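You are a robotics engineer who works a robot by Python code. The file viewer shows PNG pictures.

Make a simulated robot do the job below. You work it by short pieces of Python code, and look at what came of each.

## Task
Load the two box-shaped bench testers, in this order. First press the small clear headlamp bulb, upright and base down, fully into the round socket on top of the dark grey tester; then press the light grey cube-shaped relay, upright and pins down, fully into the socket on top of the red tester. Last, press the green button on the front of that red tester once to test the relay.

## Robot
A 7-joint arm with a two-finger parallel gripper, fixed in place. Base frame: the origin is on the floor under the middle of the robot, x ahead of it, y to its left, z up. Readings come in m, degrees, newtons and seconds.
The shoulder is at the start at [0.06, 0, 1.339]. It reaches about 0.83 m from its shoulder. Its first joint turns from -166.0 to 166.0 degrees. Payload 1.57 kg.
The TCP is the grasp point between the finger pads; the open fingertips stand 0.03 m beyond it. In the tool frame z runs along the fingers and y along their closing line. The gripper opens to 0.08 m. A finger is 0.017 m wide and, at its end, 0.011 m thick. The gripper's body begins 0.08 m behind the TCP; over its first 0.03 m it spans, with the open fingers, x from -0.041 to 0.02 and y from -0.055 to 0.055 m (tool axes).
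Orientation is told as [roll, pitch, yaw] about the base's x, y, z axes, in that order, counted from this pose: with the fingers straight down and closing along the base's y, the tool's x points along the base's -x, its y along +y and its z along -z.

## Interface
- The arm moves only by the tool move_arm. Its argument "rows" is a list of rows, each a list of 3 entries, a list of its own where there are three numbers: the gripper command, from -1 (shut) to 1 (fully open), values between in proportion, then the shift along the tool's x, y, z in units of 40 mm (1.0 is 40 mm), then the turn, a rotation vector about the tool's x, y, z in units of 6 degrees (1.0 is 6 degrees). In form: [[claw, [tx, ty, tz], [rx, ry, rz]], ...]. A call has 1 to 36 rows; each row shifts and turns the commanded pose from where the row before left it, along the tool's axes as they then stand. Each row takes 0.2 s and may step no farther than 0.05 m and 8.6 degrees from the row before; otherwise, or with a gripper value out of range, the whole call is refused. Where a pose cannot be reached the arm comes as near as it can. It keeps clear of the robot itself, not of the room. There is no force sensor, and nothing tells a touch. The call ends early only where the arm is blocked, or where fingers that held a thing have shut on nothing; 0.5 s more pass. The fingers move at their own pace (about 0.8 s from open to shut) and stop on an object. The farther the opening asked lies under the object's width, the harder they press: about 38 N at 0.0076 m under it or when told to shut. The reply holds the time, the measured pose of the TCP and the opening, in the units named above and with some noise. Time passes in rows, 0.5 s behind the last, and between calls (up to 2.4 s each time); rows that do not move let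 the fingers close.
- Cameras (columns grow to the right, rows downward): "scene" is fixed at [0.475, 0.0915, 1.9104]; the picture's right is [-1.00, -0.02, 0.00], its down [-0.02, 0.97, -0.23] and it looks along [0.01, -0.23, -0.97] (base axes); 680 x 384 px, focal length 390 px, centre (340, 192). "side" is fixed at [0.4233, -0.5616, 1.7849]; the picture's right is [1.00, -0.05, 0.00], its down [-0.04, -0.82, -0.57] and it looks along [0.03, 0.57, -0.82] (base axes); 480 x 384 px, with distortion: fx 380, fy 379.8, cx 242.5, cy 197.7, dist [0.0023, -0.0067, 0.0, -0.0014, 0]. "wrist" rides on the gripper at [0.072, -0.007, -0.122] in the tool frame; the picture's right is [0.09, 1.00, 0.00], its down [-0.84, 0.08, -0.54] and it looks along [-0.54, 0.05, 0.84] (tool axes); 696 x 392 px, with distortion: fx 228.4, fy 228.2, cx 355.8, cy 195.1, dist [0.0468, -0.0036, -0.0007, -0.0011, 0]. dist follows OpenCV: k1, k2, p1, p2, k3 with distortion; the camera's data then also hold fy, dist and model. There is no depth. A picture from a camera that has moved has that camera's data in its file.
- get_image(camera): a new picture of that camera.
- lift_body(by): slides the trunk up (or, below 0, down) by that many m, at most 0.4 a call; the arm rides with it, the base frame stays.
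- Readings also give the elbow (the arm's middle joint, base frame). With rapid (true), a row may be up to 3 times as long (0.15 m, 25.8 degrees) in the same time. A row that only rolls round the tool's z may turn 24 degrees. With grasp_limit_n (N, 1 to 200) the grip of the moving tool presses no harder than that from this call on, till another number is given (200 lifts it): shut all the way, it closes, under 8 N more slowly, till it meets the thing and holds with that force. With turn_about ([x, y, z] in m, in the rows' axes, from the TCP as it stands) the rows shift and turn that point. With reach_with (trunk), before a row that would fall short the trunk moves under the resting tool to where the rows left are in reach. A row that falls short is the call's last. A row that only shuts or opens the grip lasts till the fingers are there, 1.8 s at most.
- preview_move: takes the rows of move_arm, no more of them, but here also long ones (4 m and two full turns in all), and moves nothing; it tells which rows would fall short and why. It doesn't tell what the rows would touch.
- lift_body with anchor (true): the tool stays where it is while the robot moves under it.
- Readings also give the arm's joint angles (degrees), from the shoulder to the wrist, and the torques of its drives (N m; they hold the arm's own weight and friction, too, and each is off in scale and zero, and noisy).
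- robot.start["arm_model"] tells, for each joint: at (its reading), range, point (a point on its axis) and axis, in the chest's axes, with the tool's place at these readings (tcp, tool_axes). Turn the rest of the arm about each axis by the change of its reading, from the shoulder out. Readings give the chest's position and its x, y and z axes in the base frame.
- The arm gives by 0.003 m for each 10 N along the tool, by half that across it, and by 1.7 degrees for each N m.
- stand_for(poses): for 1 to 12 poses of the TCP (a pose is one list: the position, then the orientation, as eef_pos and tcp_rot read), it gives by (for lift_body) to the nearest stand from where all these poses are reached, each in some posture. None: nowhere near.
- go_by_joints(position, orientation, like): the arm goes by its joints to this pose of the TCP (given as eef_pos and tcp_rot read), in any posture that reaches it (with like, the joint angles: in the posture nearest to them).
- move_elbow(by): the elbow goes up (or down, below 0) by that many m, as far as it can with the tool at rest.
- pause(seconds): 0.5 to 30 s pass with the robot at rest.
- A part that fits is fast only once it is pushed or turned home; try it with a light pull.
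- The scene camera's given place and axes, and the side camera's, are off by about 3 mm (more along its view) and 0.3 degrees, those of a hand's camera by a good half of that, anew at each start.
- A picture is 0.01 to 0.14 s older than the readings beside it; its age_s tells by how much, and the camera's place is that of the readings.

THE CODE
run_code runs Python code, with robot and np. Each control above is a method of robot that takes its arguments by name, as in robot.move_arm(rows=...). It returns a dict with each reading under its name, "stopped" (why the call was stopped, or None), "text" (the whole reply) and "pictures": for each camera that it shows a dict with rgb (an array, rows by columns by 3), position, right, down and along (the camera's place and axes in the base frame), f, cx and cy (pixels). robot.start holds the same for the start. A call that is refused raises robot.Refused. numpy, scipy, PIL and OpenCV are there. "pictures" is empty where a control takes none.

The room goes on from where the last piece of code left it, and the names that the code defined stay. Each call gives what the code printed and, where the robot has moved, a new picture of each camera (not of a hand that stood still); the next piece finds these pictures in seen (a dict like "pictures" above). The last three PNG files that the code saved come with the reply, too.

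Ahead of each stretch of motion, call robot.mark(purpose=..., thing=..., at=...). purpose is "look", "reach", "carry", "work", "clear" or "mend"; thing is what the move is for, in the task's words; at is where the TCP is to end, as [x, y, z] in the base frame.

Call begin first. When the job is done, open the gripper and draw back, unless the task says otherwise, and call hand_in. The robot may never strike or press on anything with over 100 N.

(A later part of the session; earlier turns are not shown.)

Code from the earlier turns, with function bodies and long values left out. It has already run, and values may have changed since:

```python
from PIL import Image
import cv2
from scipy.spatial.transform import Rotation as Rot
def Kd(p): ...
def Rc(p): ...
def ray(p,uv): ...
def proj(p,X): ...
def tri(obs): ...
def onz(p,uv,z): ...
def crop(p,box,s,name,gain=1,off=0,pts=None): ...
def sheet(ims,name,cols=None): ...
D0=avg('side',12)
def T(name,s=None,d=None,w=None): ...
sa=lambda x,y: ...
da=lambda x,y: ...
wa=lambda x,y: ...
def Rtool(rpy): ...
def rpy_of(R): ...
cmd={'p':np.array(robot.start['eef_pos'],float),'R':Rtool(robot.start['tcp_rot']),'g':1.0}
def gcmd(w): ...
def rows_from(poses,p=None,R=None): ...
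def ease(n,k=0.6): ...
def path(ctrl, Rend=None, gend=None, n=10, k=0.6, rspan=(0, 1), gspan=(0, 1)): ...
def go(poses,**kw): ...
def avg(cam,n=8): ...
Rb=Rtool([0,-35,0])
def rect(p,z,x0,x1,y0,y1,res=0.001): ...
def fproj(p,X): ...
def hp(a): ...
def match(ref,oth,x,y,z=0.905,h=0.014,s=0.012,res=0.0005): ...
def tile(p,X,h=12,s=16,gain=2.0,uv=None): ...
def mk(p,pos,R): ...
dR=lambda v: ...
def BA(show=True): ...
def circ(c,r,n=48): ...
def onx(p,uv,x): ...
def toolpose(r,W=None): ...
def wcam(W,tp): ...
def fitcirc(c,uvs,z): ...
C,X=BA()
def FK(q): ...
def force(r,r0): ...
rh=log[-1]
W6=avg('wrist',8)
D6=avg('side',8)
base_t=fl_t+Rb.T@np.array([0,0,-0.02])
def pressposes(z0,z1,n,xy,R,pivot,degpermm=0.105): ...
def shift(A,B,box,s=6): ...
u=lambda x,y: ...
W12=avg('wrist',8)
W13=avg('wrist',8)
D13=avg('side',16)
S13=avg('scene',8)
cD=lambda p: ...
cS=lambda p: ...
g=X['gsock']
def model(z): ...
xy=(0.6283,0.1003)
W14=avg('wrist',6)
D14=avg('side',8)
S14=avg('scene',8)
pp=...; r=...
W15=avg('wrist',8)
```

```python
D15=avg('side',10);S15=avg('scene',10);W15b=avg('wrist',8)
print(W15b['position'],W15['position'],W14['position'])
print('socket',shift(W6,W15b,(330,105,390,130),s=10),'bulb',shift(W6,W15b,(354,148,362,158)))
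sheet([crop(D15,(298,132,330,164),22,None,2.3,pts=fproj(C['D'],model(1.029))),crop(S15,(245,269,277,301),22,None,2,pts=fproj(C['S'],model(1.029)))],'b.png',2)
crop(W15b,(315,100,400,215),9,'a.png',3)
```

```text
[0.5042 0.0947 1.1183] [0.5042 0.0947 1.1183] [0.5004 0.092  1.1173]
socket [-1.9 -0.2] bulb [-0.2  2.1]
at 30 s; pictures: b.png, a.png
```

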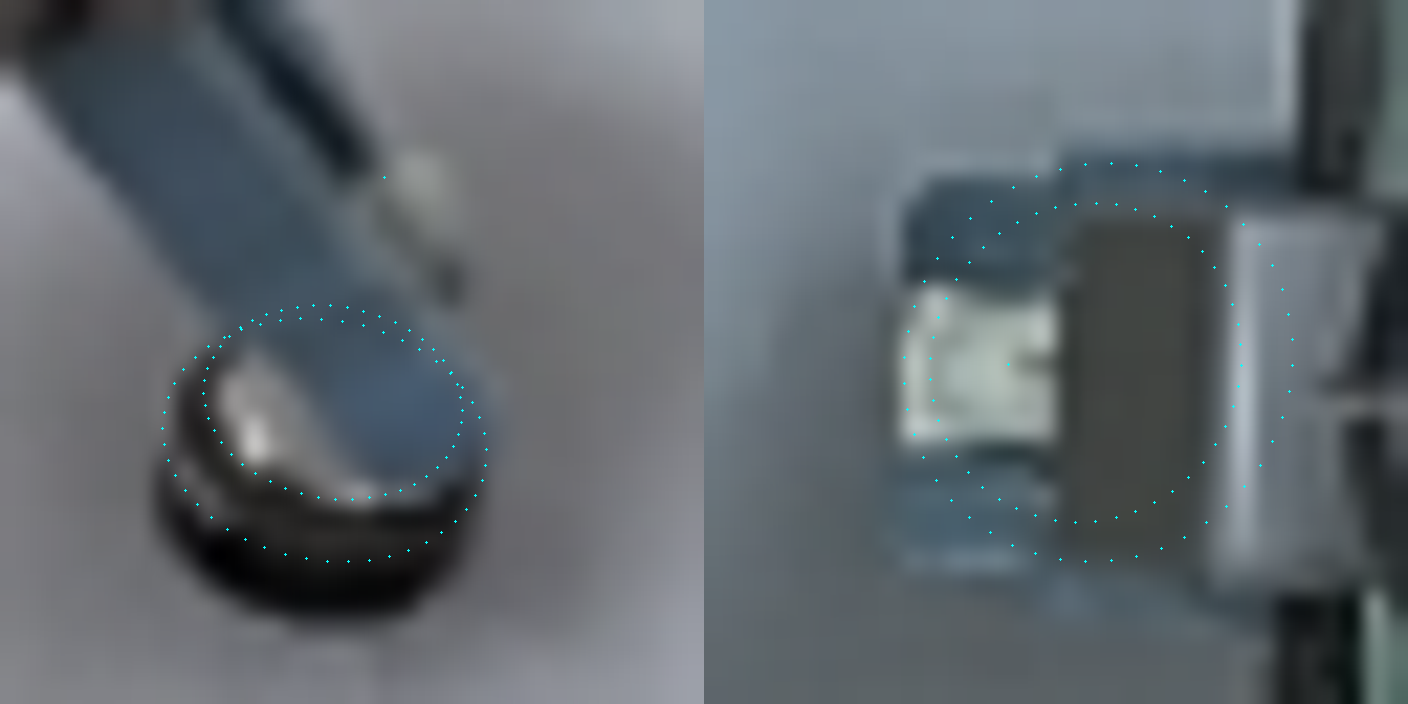

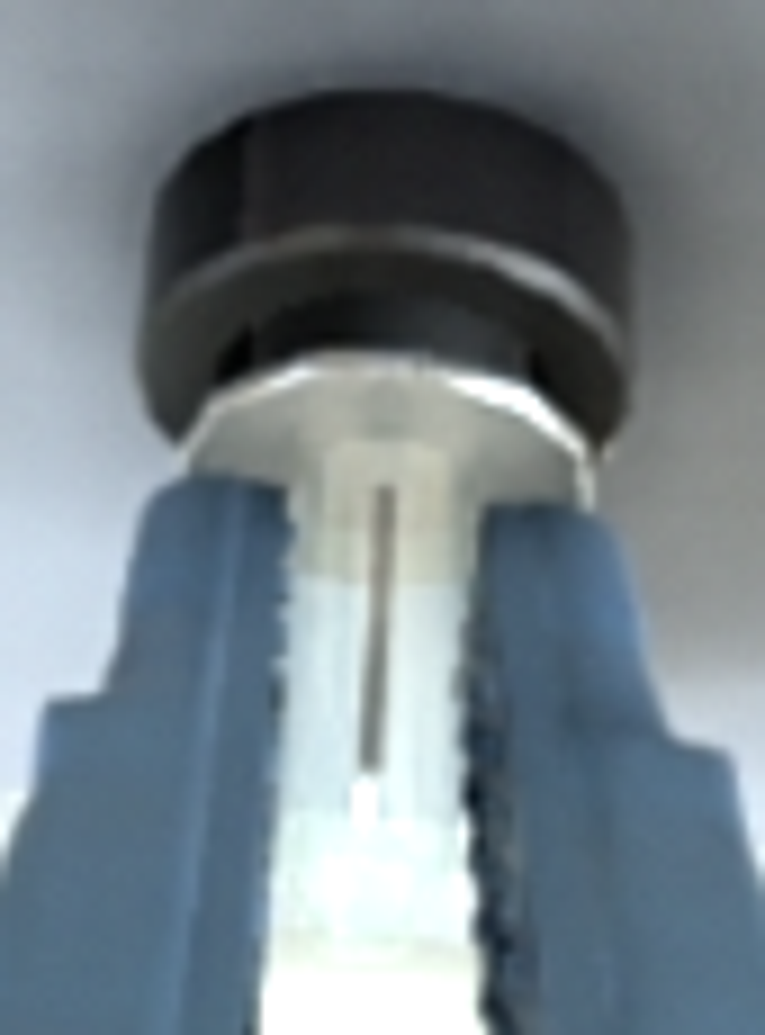

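```python
cmd['p']=np.array([0.6322,0.1020,1.0570]);cmd['R']=Rtool([-0.1,-34.5,0.1])
robot.mark(purpose='work',thing='headlamp bulb: lift clear and press home again',at=[0.6283,0.1003,1.059])
pp=[(np.array([0.6305,0.101,1.063]),Rb,-1)]+[(np.array([*xy,z]),Rb,-1) for z in (1.078,1.102,1.122,1.126,1.116,1.098,1.084,1.079)]
r=go(pp,grasp_limit_n=8);force(r,rh)
W16=avg('wrist',8);S16=avg('scene',8);D16=avg('side',8)
tp16=toolpose(r,W16)
print('bulb',shift(W6,W16,(354,148,362,158)))
c16=wcam(W16,(np.array(r['eef_pos']),tp16[1]))
crop(c16,(305,75,405,175),10,'a.png',2.5,pts=fproj(c16,np.vstack([circ(g,0.0195),circ(g,0.01335)])))
zf=1.029+r['eef_pos'][2]-1.0595
sheet([crop(D16,(298,128,330,160),22,None,2.3,pts=fproj(C['D'],model(zf))),crop(S16,(243,269,275,301),22,None,2,pts=fproj(C['S'],model(zf)))],'b.png',2)
```

```text
t: 32.1
eef_pos: [0.6295, 0.0992, 1.079]
tcp_rot: [0.0, -35.0, 0.1]
finger_gap: 0.0131
joint angles: [34.8, 94.7, -86.9, 94.3, -115.8, 75.4, -117.1]
joint torques: [-0.88, 11.11, 6.25, -0.39, -0.66, -0.15, 0.02]
elbow: [0.3252, -0.1474, 1.2465]
joints allow a turn about the tool's z of: [320.0, -60.0]
trunk travel left (down, up): [-0.594, 0.396]
chest position: [-0.0007, -0.0004, 1.2201]
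chest axes: [[1.0, 0.0, 0.0], [0.0, 1.0, 0.0], [0.0, 0.0, 1.0]]
stopped None cmd [0.6283 0.1003 1.079 ] [  0. -35.   0.] err mm [ 1.2 -1.1  0. ]
force on world [-1.1  0.7  0.4] FK [0.6287 0.0988 1.0789]
pose estimates [[0.6283 0.1003 1.079 ]
 [0.6295 0.0992 1.079 ]
 [0.6281 0.1    1.0789]] [array([  0. , -35. ,   0.1]), array([  0.1616, -35.1141,   0.1506])]
bulb [-0.1  2. ]
at 32 s; pictures: scene, wrist, side, a.png, b.png
```

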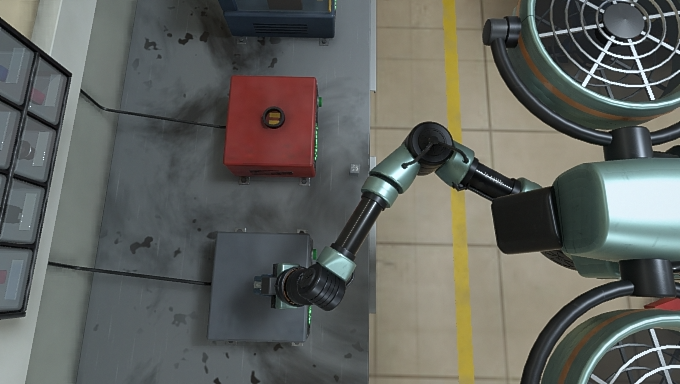

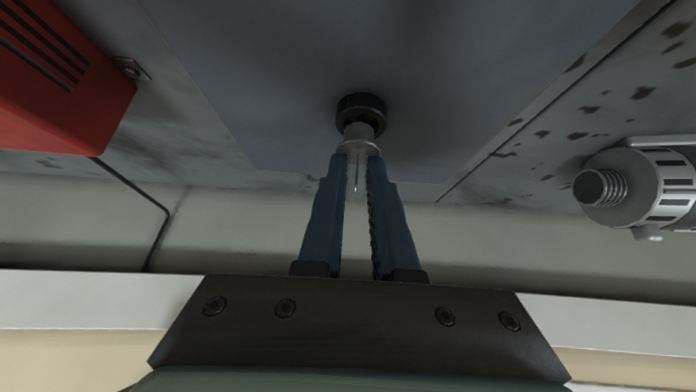

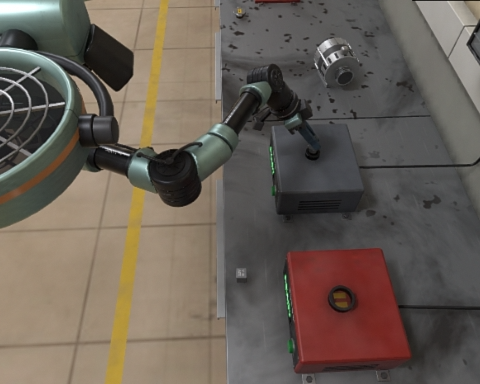

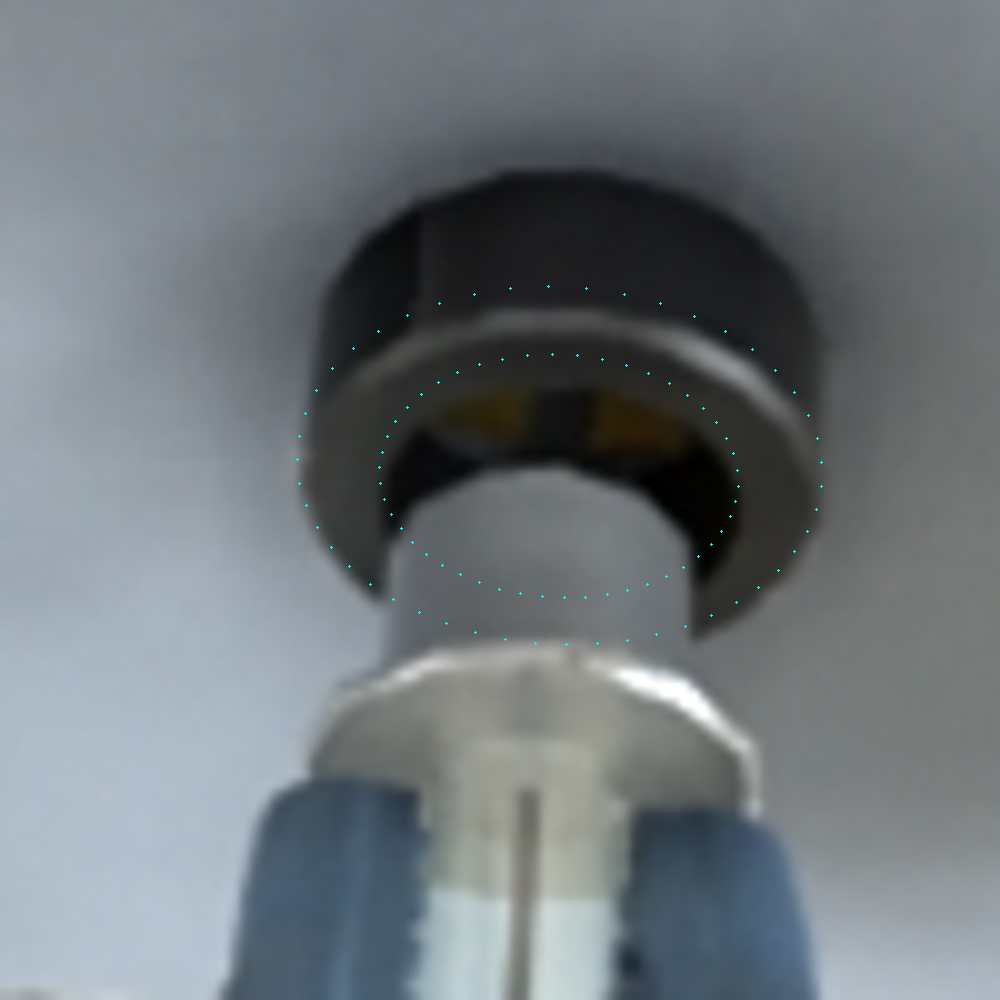

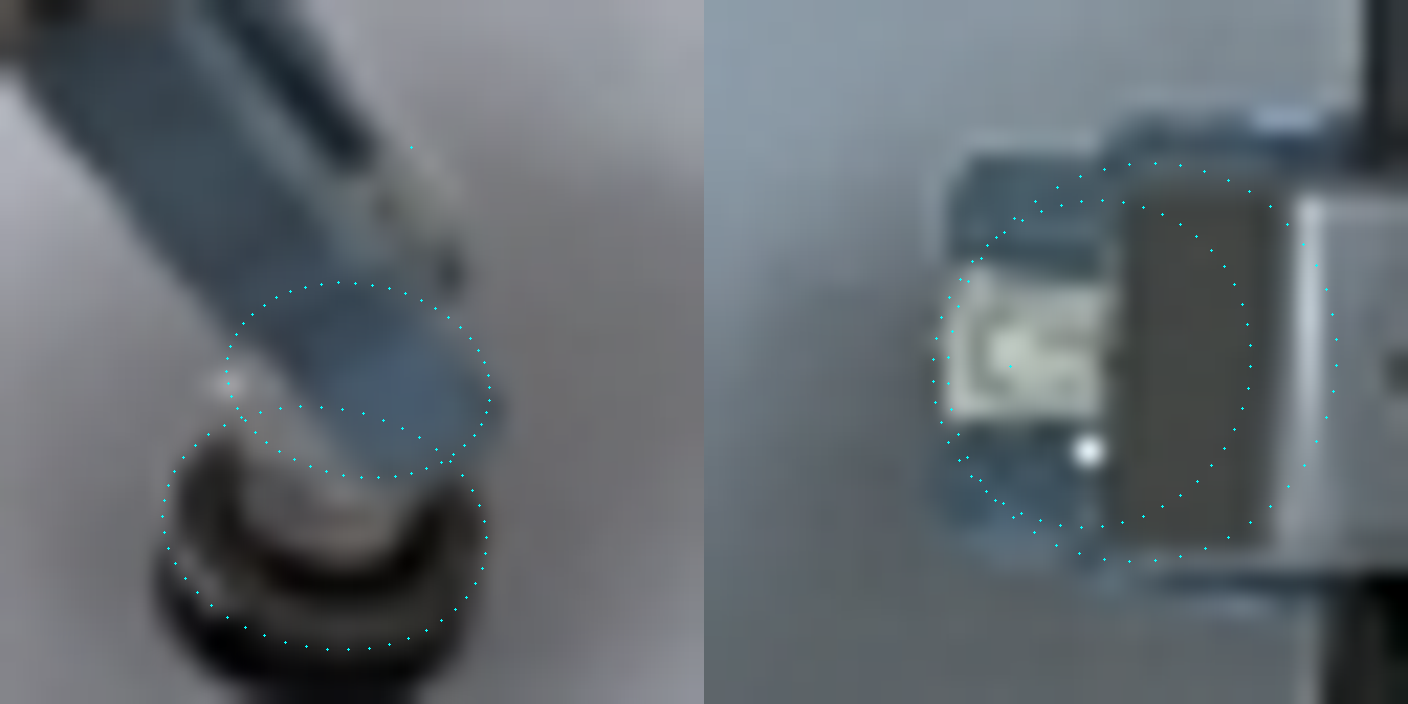

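```python
xy=(0.6295,0.1016)
rfree=dict(r);rfree['joint torques']=[-0.55,11.23,6.01,-0.59,-0.59,-0.2,-0.02]
pp=[(np.array([*xy,z]),Rb,-1) for z in (1.075,1.068,1.063,1.0605)]
pr=pressposes(1.0605,1.0440,6,xy,Rb,base_t);pp+=pr+[pr[-1]]*4
r=go(pp,grasp_limit_n=4);F=force(r,rfree)
W17=avg('wrist',8);S17=avg('scene',8);D17=avg('side',8)
print('socket',shift(W6,W17,(330,105,390,130),s=10),'bulb',shift(W6,W17,(354,148,362,158)))
sheet([crop(W14,(315,95,400,200),8,None,2),crop(W17,(315,95,400,200),8,None,2)],'a.png')
sheet([crop(D17,(298,132,330,164),22,None,2.3,pts=fproj(C['D'],model(1.029))),crop(S17,(245,269,277,301),22,None,2,pts=fproj(C['S'],model(1.029))),crop(D17,(262,138,286,200),11,None,1.5)],'b.png',3)
```

```text
t: 35.0
eef_pos: [0.6309, 0.1012, 1.0589]
tcp_rot: [0.2, -35.3, 0.2]
finger_gap: 0.0131
joint angles: [34.0, 92.9, -89.1, 93.2, -117.9, 73.4, -116.6]
joint torques: [-1.38, -0.88, -4.04, -0.63, 2.17, 0.57, 0.06]
elbow: [0.3236, -0.1425, 1.2361]
joints allow a turn about the tool's z of: [320.0, -60.0]
trunk travel left (down, up): [-0.594, 0.396]
chest position: [-0.003, -0.0009, 1.2197]
chest axes: [[1.0, 0.0, 0.0034], [0.0, 1.0, 0.0007], [-0.0034, -0.0007, 1.0]]
stopped None cmd [0.6311 0.1016 1.0443] [  0.     -33.2675   0.    ] err mm [-0.159 -0.4   14.623]
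force on world [  5.2   2.7 -28.4] FK [0.6337 0.101  1.0565]
socket [-2.   1.6] bulb [-0.1  2.4]
at 35 s; pictures: scene, wrist, side, a.png
```

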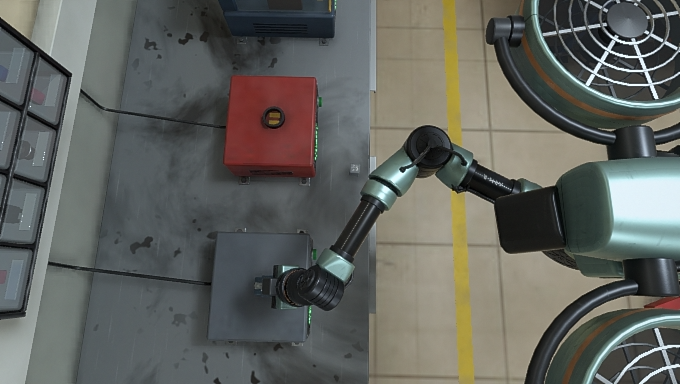

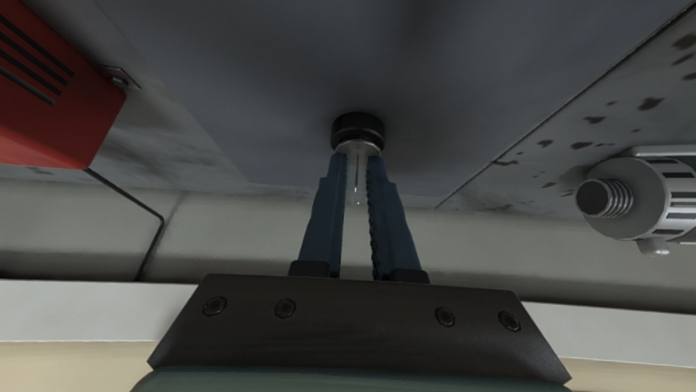

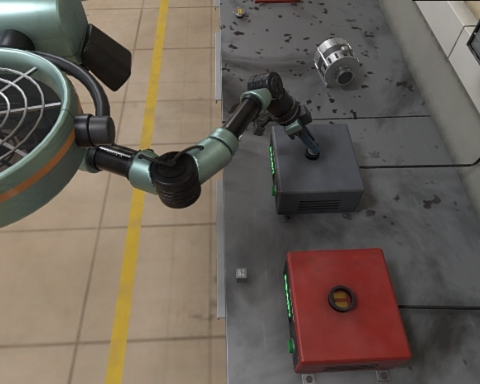

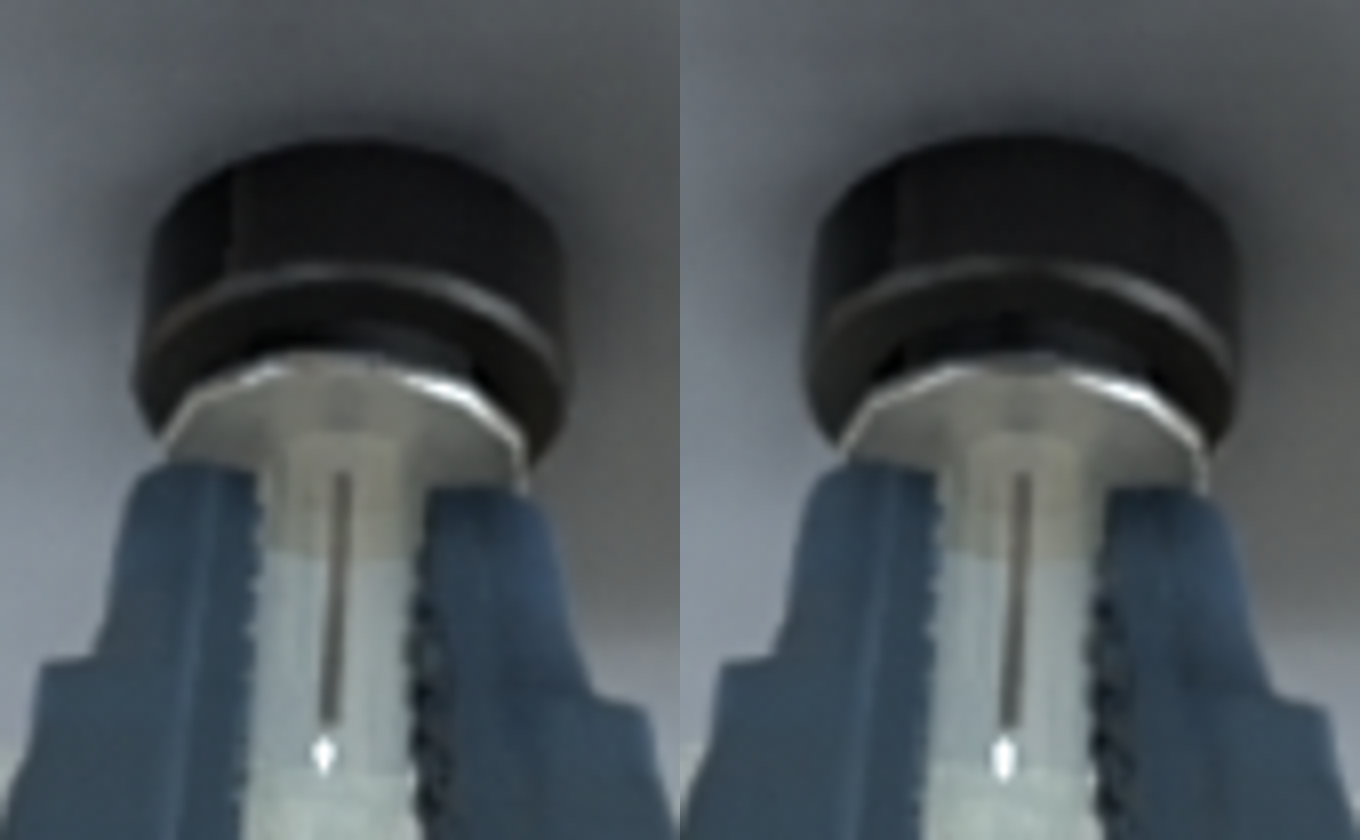

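```python
robot.mark(purpose='work',thing='headlamp bulb: light pull to check the fit',at=[0.6295,0.1014,1.0605])
def fz(r,r0=None):
    d=np.array(r['joint torques'])-np.array((r0 or rfree)['joint torques']);return (d[1]*0.455+d[2]*0.385)/(0.455**2+0.385**2)
r=go(path([[0.6293,0.1013,1.0588]],Rb,n=7,k=0.8),grasp_limit_n=2)
for i in range(7):
    W=avg('wrist',6);ss=shift(W17,W,(328,106,388,131),s=10);sb=shift(W17,W,(354,150,362,160))
    print('z',round(cmd['p'][2],4),'Fz',round(fz(r),2),'socket',ss,'bulb',sb,r['joint torques'],r['finger_gap'],r['t'])
    if fz(r)>0.7 or (ss[1]-sb[1])<-0.45 or sb[1]<-0.6 or i==6:break
    dz=max(0.0004,(-fz(r)+0.2)/1700)
    pp=[(cmd['p']+[0,0,dz],Rb,-1)];r=robot.move_arm(rows=rows_from(pp));cmd['p']=pp[0][0].copy()
W18=W
sheet([crop(W17,(315,95,400,200),8,None,2),crop(W18,(315,95,400,200),8,None,2)],'a.png')
```

```text
t: 36.6
eef_pos: [0.631, 0.1004, 1.0597]
tcp_rot: [0.2, -35.7, 0.3]
finger_gap: 0.0131
joint angles: [34.7, 93.3, -89.2, 94.7, -118.1, 73.3, -115.8]
joint torques: [-1.08, 9.44, 4.73, -1.05, -0.1, 0.08, -0.02]
elbow: [0.3229, -0.1451, 1.2367]
joints allow a turn about the tool's z of: [320.0, -60.0]
trunk travel left (down, up): [-0.594, 0.396]
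chest position: [0.0001, -0.0004, 1.2195]
chest axes: [[1.0, 0.0, 0.0004], [0.0, 1.0, 0.0001], [-0.0004, -0.0001, 1.0]]
stopped None cmd [0.6293 0.1013 1.0588] [  0. -35.   0.] err mm [ 1.7 -0.9  0.9]
z 1.0588 Fz -3.68 socket [-0.5  0.7] bulb [ 0.  -0.3] [-1.08, 9.44, 4.73, -1.05, -0.1, 0.08, -0.02] 0.0131 36.6
z 1.0611 Fz -0.34 socket [0.8 0.8] bulb [ 0.  -0.3] [-1.18, 11.08, 5.87, -0.53, -0.63, -0.11, 0.01] 0.0131 37.1
z 1.0615 Fz -0.46 socket [0.2 0.9] bulb [ 0.  -0.3] [-0.58, 10.87, 6.01, -0.58, -0.67, -0.23, -0.01] 0.0131 37.4
z 1.0619 Fz 0.31 socket [ 0.1 -0.6] bulb [ 0.  -0.4] [-0.64, 11.37, 6.13, -0.61, -0.57, -0.18, -0.02] 0.0131 37.9
z 1.0623 Fz -0.58 socket [ 0.3 -0.8] bulb [ 0.  -0.4] [-0.47, 10.86, 5.91, -0.55, -0.67, -0.25, -0.02] 0.0131 38.2
z 1.0627 Fz -0.2 socket [ 1.7 -0.6] bulb [ 0.  -0.3] [-0.49, 11.03, 6.06, -0.41, -0.58, -0.31, -0.04] 0.0131 38.6
z 1.0631 Fz 0.1 socket [ 1.6 -2. ] bulb [ 0.  -0.4] [-0.78, 11.31, 6.01, -0.97, -0.57, -0.13, -0.03] 0.0131 39.2
at 39 s; pictures: scene, wrist, side, a.png
```

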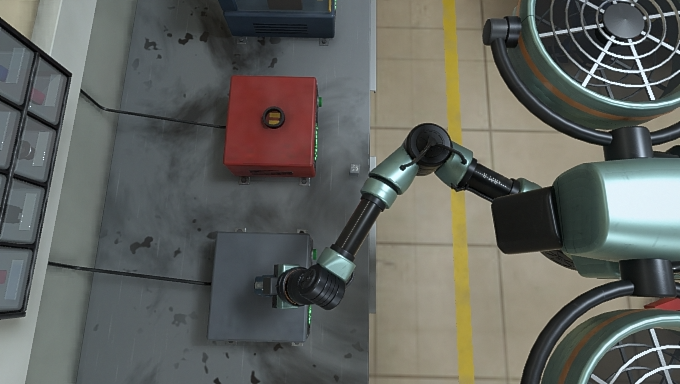

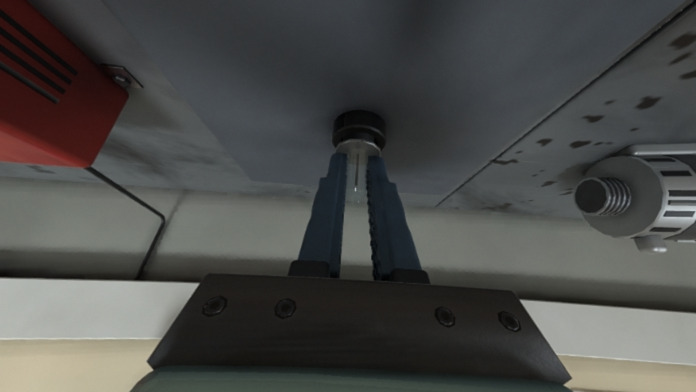

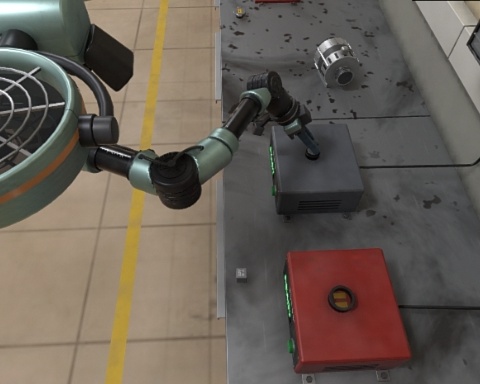

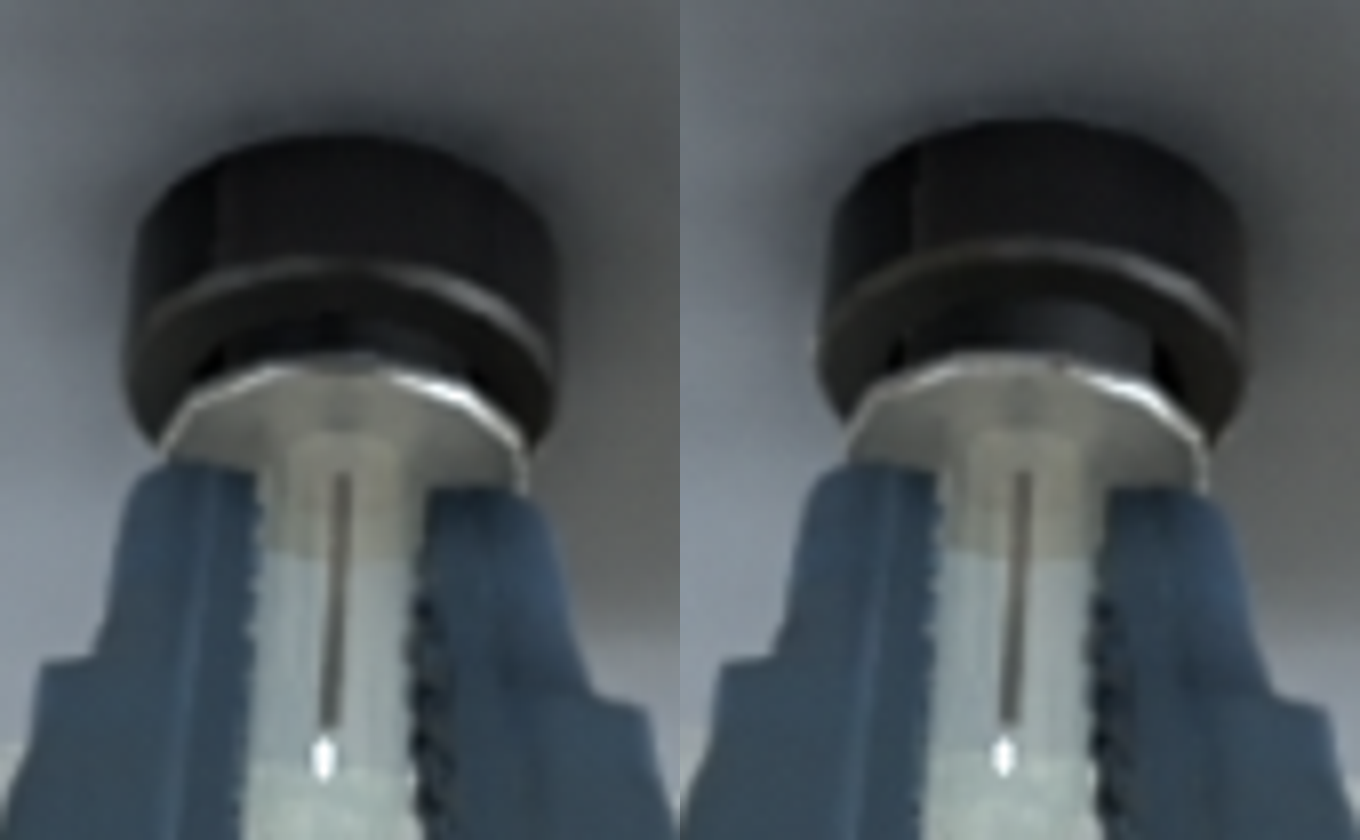

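```python
robot.mark(purpose='work',thing='headlamp bulb: press home on its flange',at=[0.6295,0.1012,1.059])
xy=(0.6292,0.1012);go_=gcmd(0.018)
pp=[(np.array([*xy,1.0612]),Rb,-1),(np.array([*xy,1.0605]),Rb,-1),(np.array([*xy,1.0605]),Rb,go_)]
pr=[(p,R,go_) for p,R,_ in pressposes(1.0605,1.0435,6,xy,Rb,base_t)];pp+=pr+[pr[-1]]*2
r=go(pp,grasp_limit_n=10);force(r,rfree)
W19=avg('wrist',8);S19=avg('scene',8);D19=avg('side',8)
print('socket',shift(W6,W19,(330,105,390,130),s=10),'bulb',shift(W6,W19,(354,148,362,158)))
sheet([crop(W17,(315,95,400,200),8,None,2),crop(W19,(315,95,400,200),8,None,2)],'a.png')
sheet([crop(D19,(298,132,330,164),20,None,2.3,pts=fproj(C['D'],model(1.029))),crop(S19,(245,269,277,301),20,None,2,pts=fproj(C['S'],model(1.029))),crop(D19,(262,138,286,200),10,None,1.5)],'b.png',3)
```

```text
t: 41.7
eef_pos: [0.6304, 0.1006, 1.0575]
tcp_rot: [0.4, -35.1, -0.1]
finger_gap: 0.0179
joint angles: [34.1, 93.2, -89.3, 93.3, -117.6, 73.2, -116.2]
joint torques: [-1.44, -1.03, -4.54, 0.07, 2.72, 1.09, 0.1]
elbow: [0.3252, -0.1445, 1.2357]
joints allow a turn about the tool's z of: [320.0, -60.0]
trunk travel left (down, up): [-0.594, 0.396]
chest position: [-0.0017, 0.0001, 1.2192]
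chest axes: [[1.0, 0.0, 0.003], [0.0, 1.0, 0.0006], [-0.003, -0.0006, 1.0]]
stopped None cmd [0.6308 0.1012 1.0438] [  0.    -33.215   0.   ] err mm [-0.4064 -0.6    13.7153]
force on world [  1.5   1.9 -28. ] FK [0.6333 0.1007 1.0564]
socket [-1.6  2.1] bulb [-2.   2.5]
at 42 s; pictures: scene, wrist, side, a.png, b.png
```

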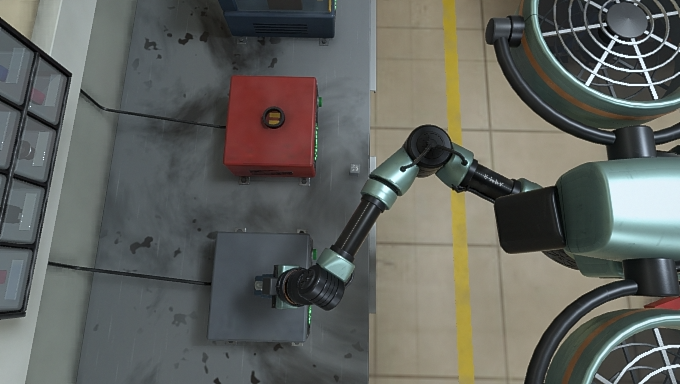

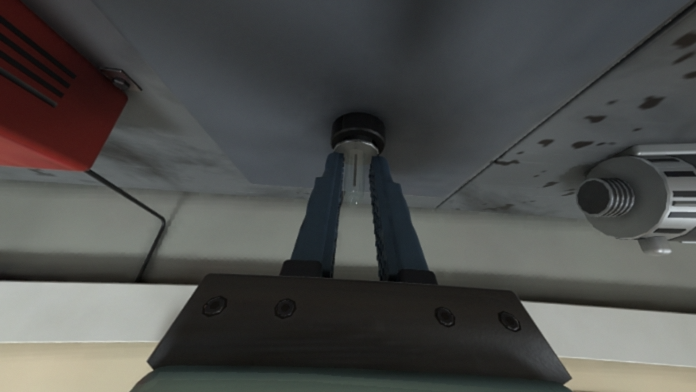

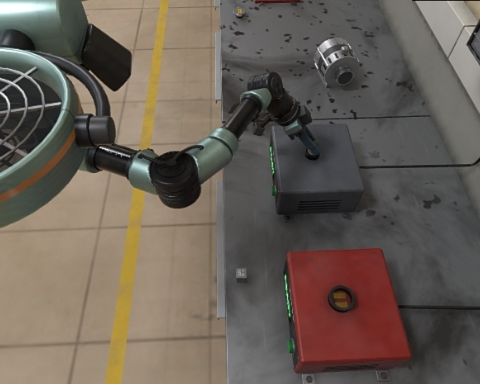

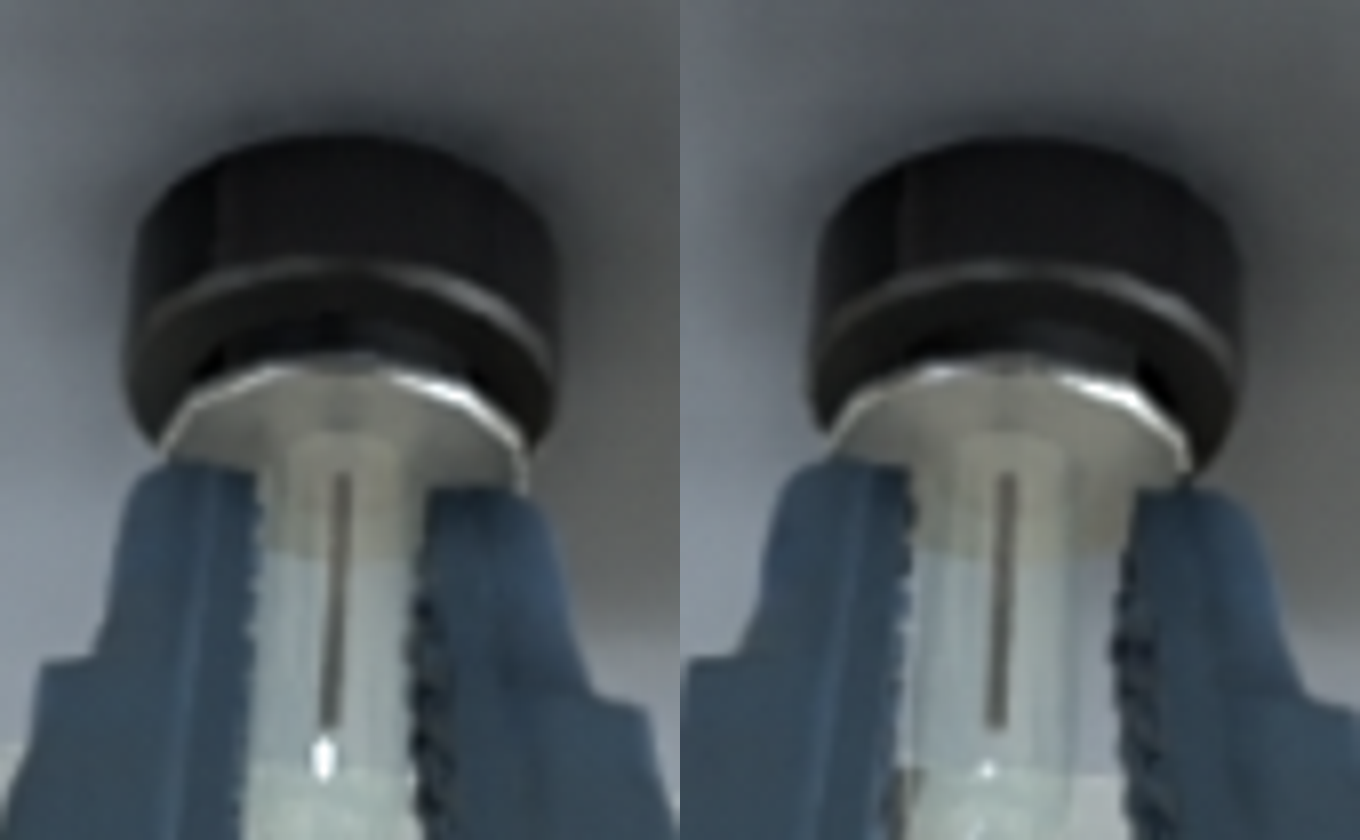

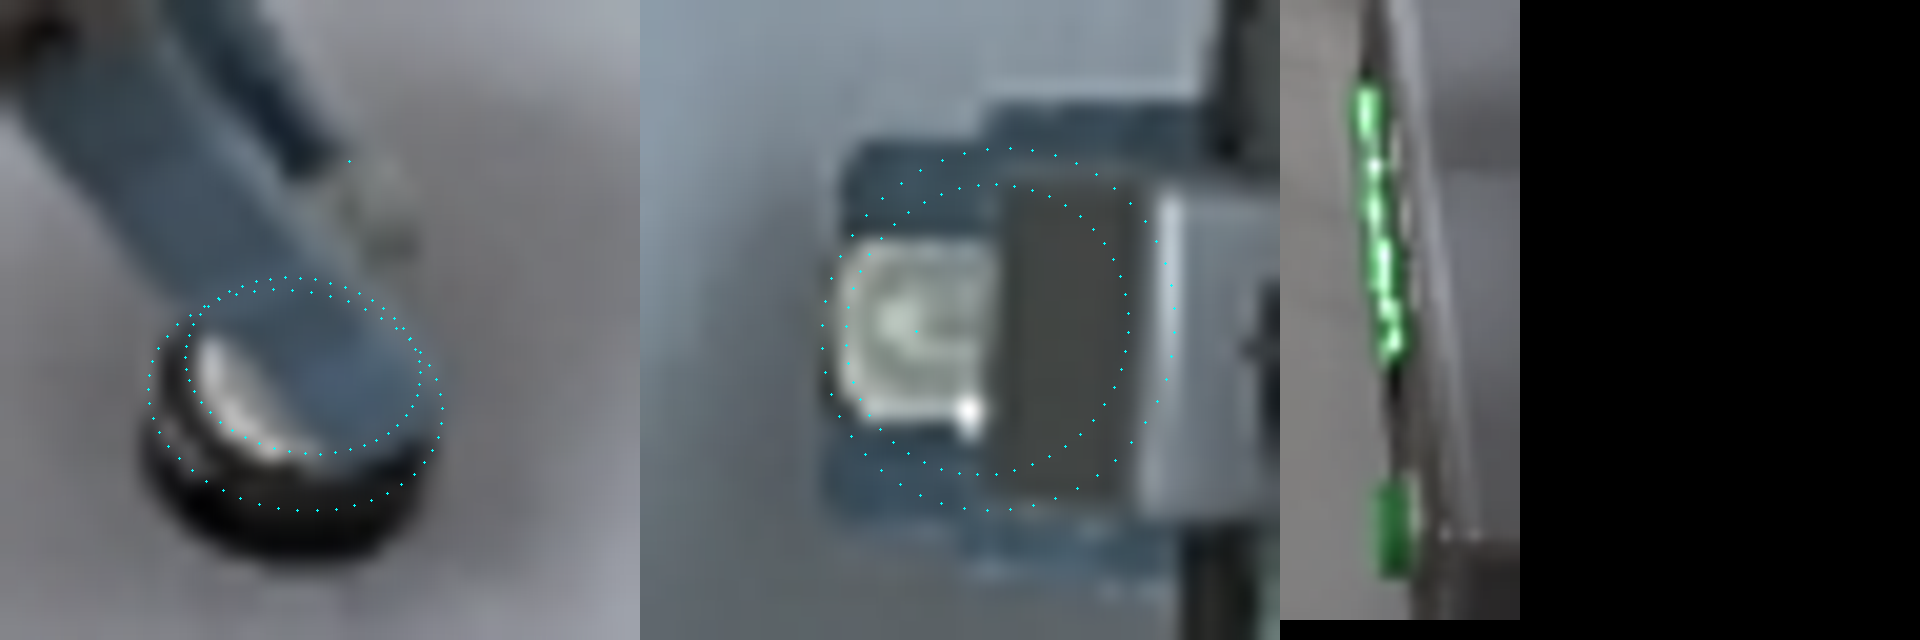

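```python
robot.mark(purpose='work',thing='headlamp bulb: ease off and check with a light pull',at=[0.6293,0.1002,1.064])
pp=path([[0.6293,0.1012,1.0605]],Rb,n=5,k=0.3)+[(np.array([0.6293,0.1006,1.0625]),Rb,go_),(np.array([0.6293,0.1002,1.0635]),Rb,go_)]
r=go(pp);print(fz(r))
W20=avg('wrist',8);S20=avg('scene',8);D20=avg('side',8)
print('socket',shift(W6,W20,(330,105,390,130),s=10),'bulb',shift(W6,W20,(354,148,362,158)))
sheet([crop(W19,(315,95,400,200),8,None,2),crop(W20,(315,95,400,200),8,None,2),crop(D20,(262,138,286,200),10,None,1.5)],'a.png')
```

```text
t: 43.3
eef_pos: [0.6304, 0.0997, 1.0614]
tcp_rot: [0.4, -35.5, -0.1]
finger_gap: 0.0179
joint angles: [35.0, 93.8, -89.2, 94.9, -117.6, 73.2, -115.4]
joint torques: [-0.37, 10.9, 6.21, -0.94, -0.53, -0.17, -0.04]
elbow: [0.3224, -0.1458, 1.2401]
joints allow a turn about the tool's z of: [320.0, -60.0]
trunk travel left (down, up): [-0.594, 0.396]
chest position: [-0.0001, -0.0001, 1.2189]
chest axes: [[1.0, 0.0, 0.0], [0.0, 1.0, 0.0], [0.0, 0.0, 1.0]]
stopped None cmd [0.6293 0.1002 1.0635] [  0. -35.   0.] err mm [ 1.1 -0.5 -2.1]
-0.205911330049261
socket [-0.4  0.1] bulb [-0.7 -0.6]
at 43 s; pictures: scene, wrist, side
```

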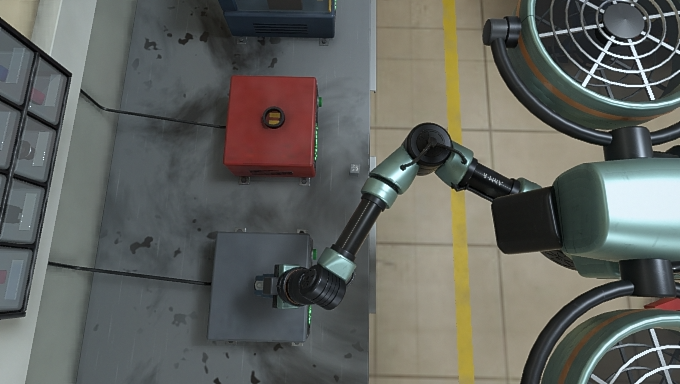

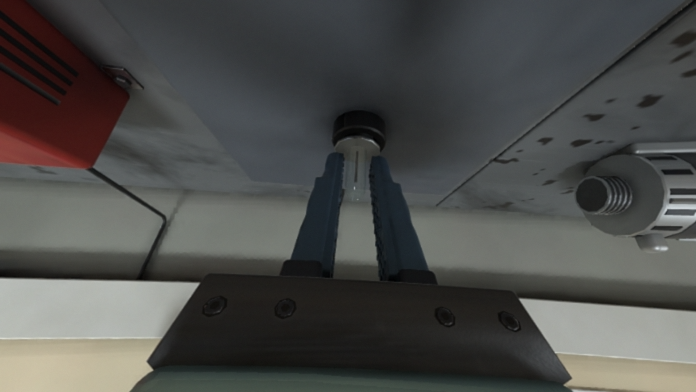

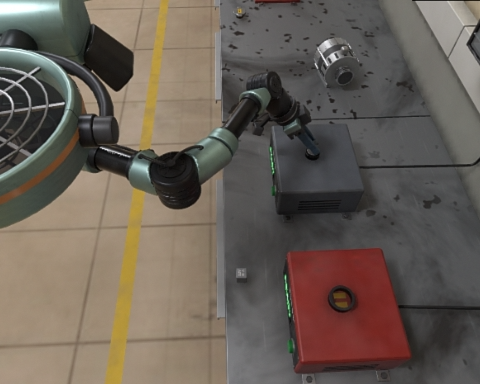

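```python
p0=np.array([0.6293,0.0999,1.0635])
r=go([(p0,Rb,-1)],grasp_limit_n=1.5)
W21=avg('wrist',6)
print('socket',shift(W6,W21,(330,105,390,130),s=10),'bulb',shift(W6,W21,(354,148,362,158)),fz(r))
if r['finger_gap']>0.0142:
    r=go([(p0,Rb,-1)]*2)
r=go([(p0+[0,0,d],Rb,-1) for d in (0.0007,0.0014,0.002)])
W22=avg('wrist',6)
print('socket',shift(W6,W22,(330,105,390,130),s=10),'bulb',shift(W6,W22,(354,148,362,158)),fz(r))
sheet([crop(W,(315,95,400,200),7,None,2) for W in (W20,W21,W22)],'a.png')
```

```text
t: 44.5
eef_pos: [0.6305, 0.0996, 1.0632]
tcp_rot: [0.4, -35.5, -0.1]
finger_gap: 0.0135
joint angles: [35.0, 93.9, -89.1, 94.7, -117.4, 73.2, -115.7]
joint torques: [-0.73, 10.91, 5.92, -0.71, -0.65, -0.24, -0.01]
elbow: [0.3224, -0.1458, 1.2401]
joints allow a turn about the tool's z of: [320.0, -60.0]
trunk travel left (down, up): [-0.594, 0.396]
chest position: [-0.0001, -0.0001, 1.2189]
chest axes: [[1.0, 0.0, 0.0], [0.0, 1.0, 0.0], [0.0, 0.0, 1.0]]
stopped None cmd [0.6293 0.0999 1.0635] [  0. -35.   0.] err mm [ 1.2 -0.3 -0.3]
socket [ 0.7 -1.3] bulb [ 0.1 -0.9] -0.5073891625615765
t: 45.2
eef_pos: [0.6289, 0.0983, 1.064]
tcp_rot: [0.4, -35.5, -0.1]
finger_gap: 0.0135
joint angles: [35.0, 94.0, -89.0, 94.7, -117.3, 73.2, -115.7]
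joint torques: [-0.79, 11.05, 5.96, -0.95, -0.66, -0.23, -0.03]
elbow: [0.3224, -0.1488, 1.2374]
joints allow a turn about the tool's z of: [320.0, -60.0]
trunk travel left (down, up): [-0.594, 0.396]
chest position: [-0.0001, -0.0001, 1.2189]
chest axes: [[1.0, 0.0, 0.0], [0.0, 1.0, 0.0], [0.0, 0.0, 1.0]]
stopped None cmd [0.6293 0.0999 1.0655] [  0. -35.   0.] err mm [-0.4 -1.6 -1.5]
socket [ 0.8 -2.7] bulb [ 0.1 -1. ] -0.28472906403940834
at 45 s; pictures: scene, wrist, side, a.png
```

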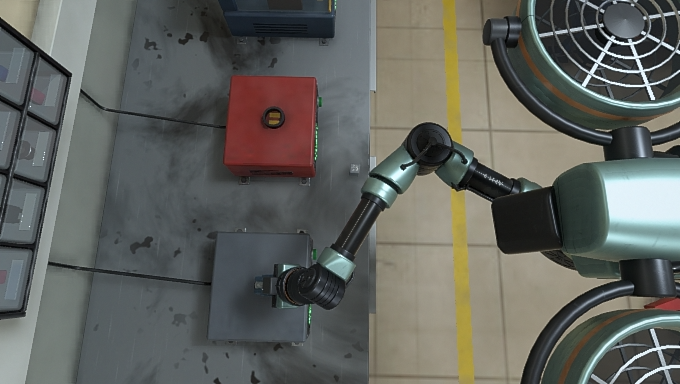

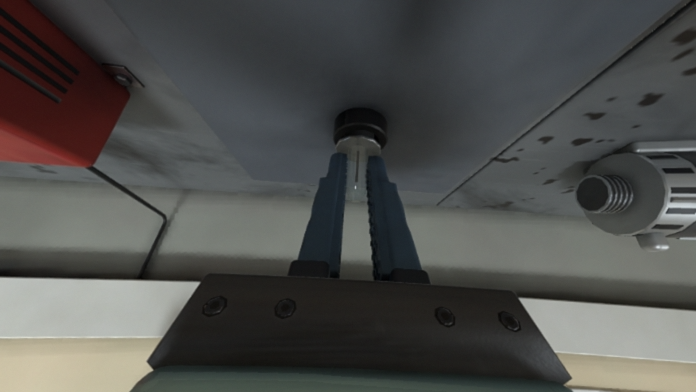

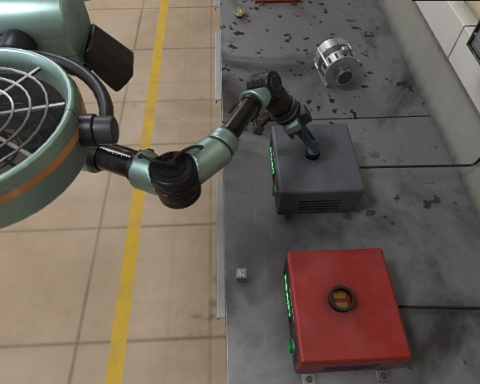

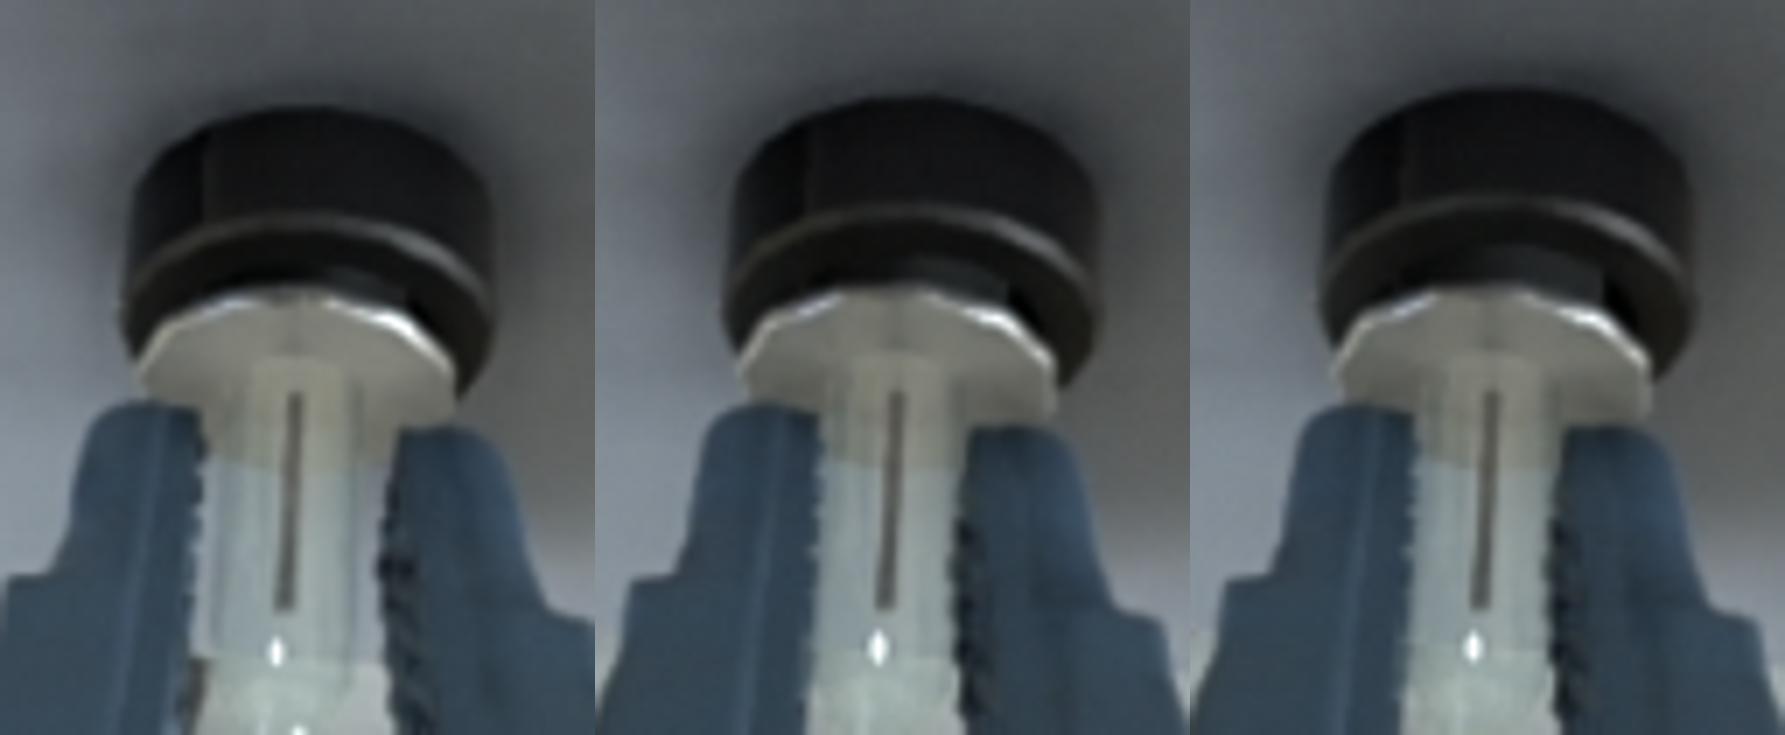

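```python
rl=X['relay'].copy();rs=X['rsock'].copy()
def cube(c,a,yaw,h):
    Rz=Rot.from_euler('z',yaw,degrees=True).as_matrix();t=np.linspace(-1,1,7)
    e=np.vstack([np.c_[t,0*t+s,0*t] for s in(-1,1)]+[np.c_[0*t+s,t,0*t] for s in(-1,1)])*a/2@Rz.T
    return np.vstack([c+e,c+e-[0,0,h]])
ims=[]
for k,gn in(('S',1.4),('D',1.6),('W0',1.5),('W1',1.5)):
    a=np.clip(rect(C[k],rl[2],rl[0]-0.03,rl[0]+0.03,rl[1]-0.03,rl[1]+0.03,0.000125)*gn,0,255).astype(np.uint8).copy()
    cv2.rectangle(a,(240-96,240-96),(240+96,240+96),(0,255,255),1);ims.append(Image.fromarray(a))
sheet(ims,'a.png',2)
crop(C['W1'],(112,125,172,170),16,'b.png',1.5,pts=fproj(C['W1'],cube(rl,0.024,0,0.028)))
for t in (22,26,30):
    Rr_=Rtool([0,-t,0]);zr=Rr_[:,2]
    gr=np.array([0.436,-0.2,0.925])-Rr_@[0,0,0.027]
    wp=[(cmd['p']+[-0.03,0,0.06],Rb,0),(np.array([0.45,-0.05,1.12]),Rr_,0),(gr-0.07*zr,Rr_,0),(gr,Rr_,0),(gr+[0,0,0.13],Rr_,0),(gr+[0.204,-0.1,0.16],Rr_,0),(gr+[0.204,-0.1,0.095],Rr_,0)]
    print(t,robot.preview_move(rows=rows_from(wp))['text'])
```

```text
22 would fall short: row 6, 7 (row 6: joint 7 at its end (1 is at the shoulder); short by 0.082 m and 0.0 degrees; another posture of the arm reaches the last pose; with reach_with the robot looks for a place from which the rows are in reach)
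26 would fall short: row 6, 7 (row 6: joint 7 at its end (1 is at the shoulder); short by 0.071 m and 0.0 degrees; another posture of the arm reaches the last pose; with reach_with the robot looks for a place from which the rows are in reach)
30 would fall short: row 6, 7 (row 6: joint 7 at its end (1 is at the shoulder); short by 0.062 m and 0.0 degrees; another posture of the arm reaches the last pose; with reach_with the robot looks for a place from which the rows are in reach)
at 45 s; pictures: scene, wrist, side, a.png, b.png
```

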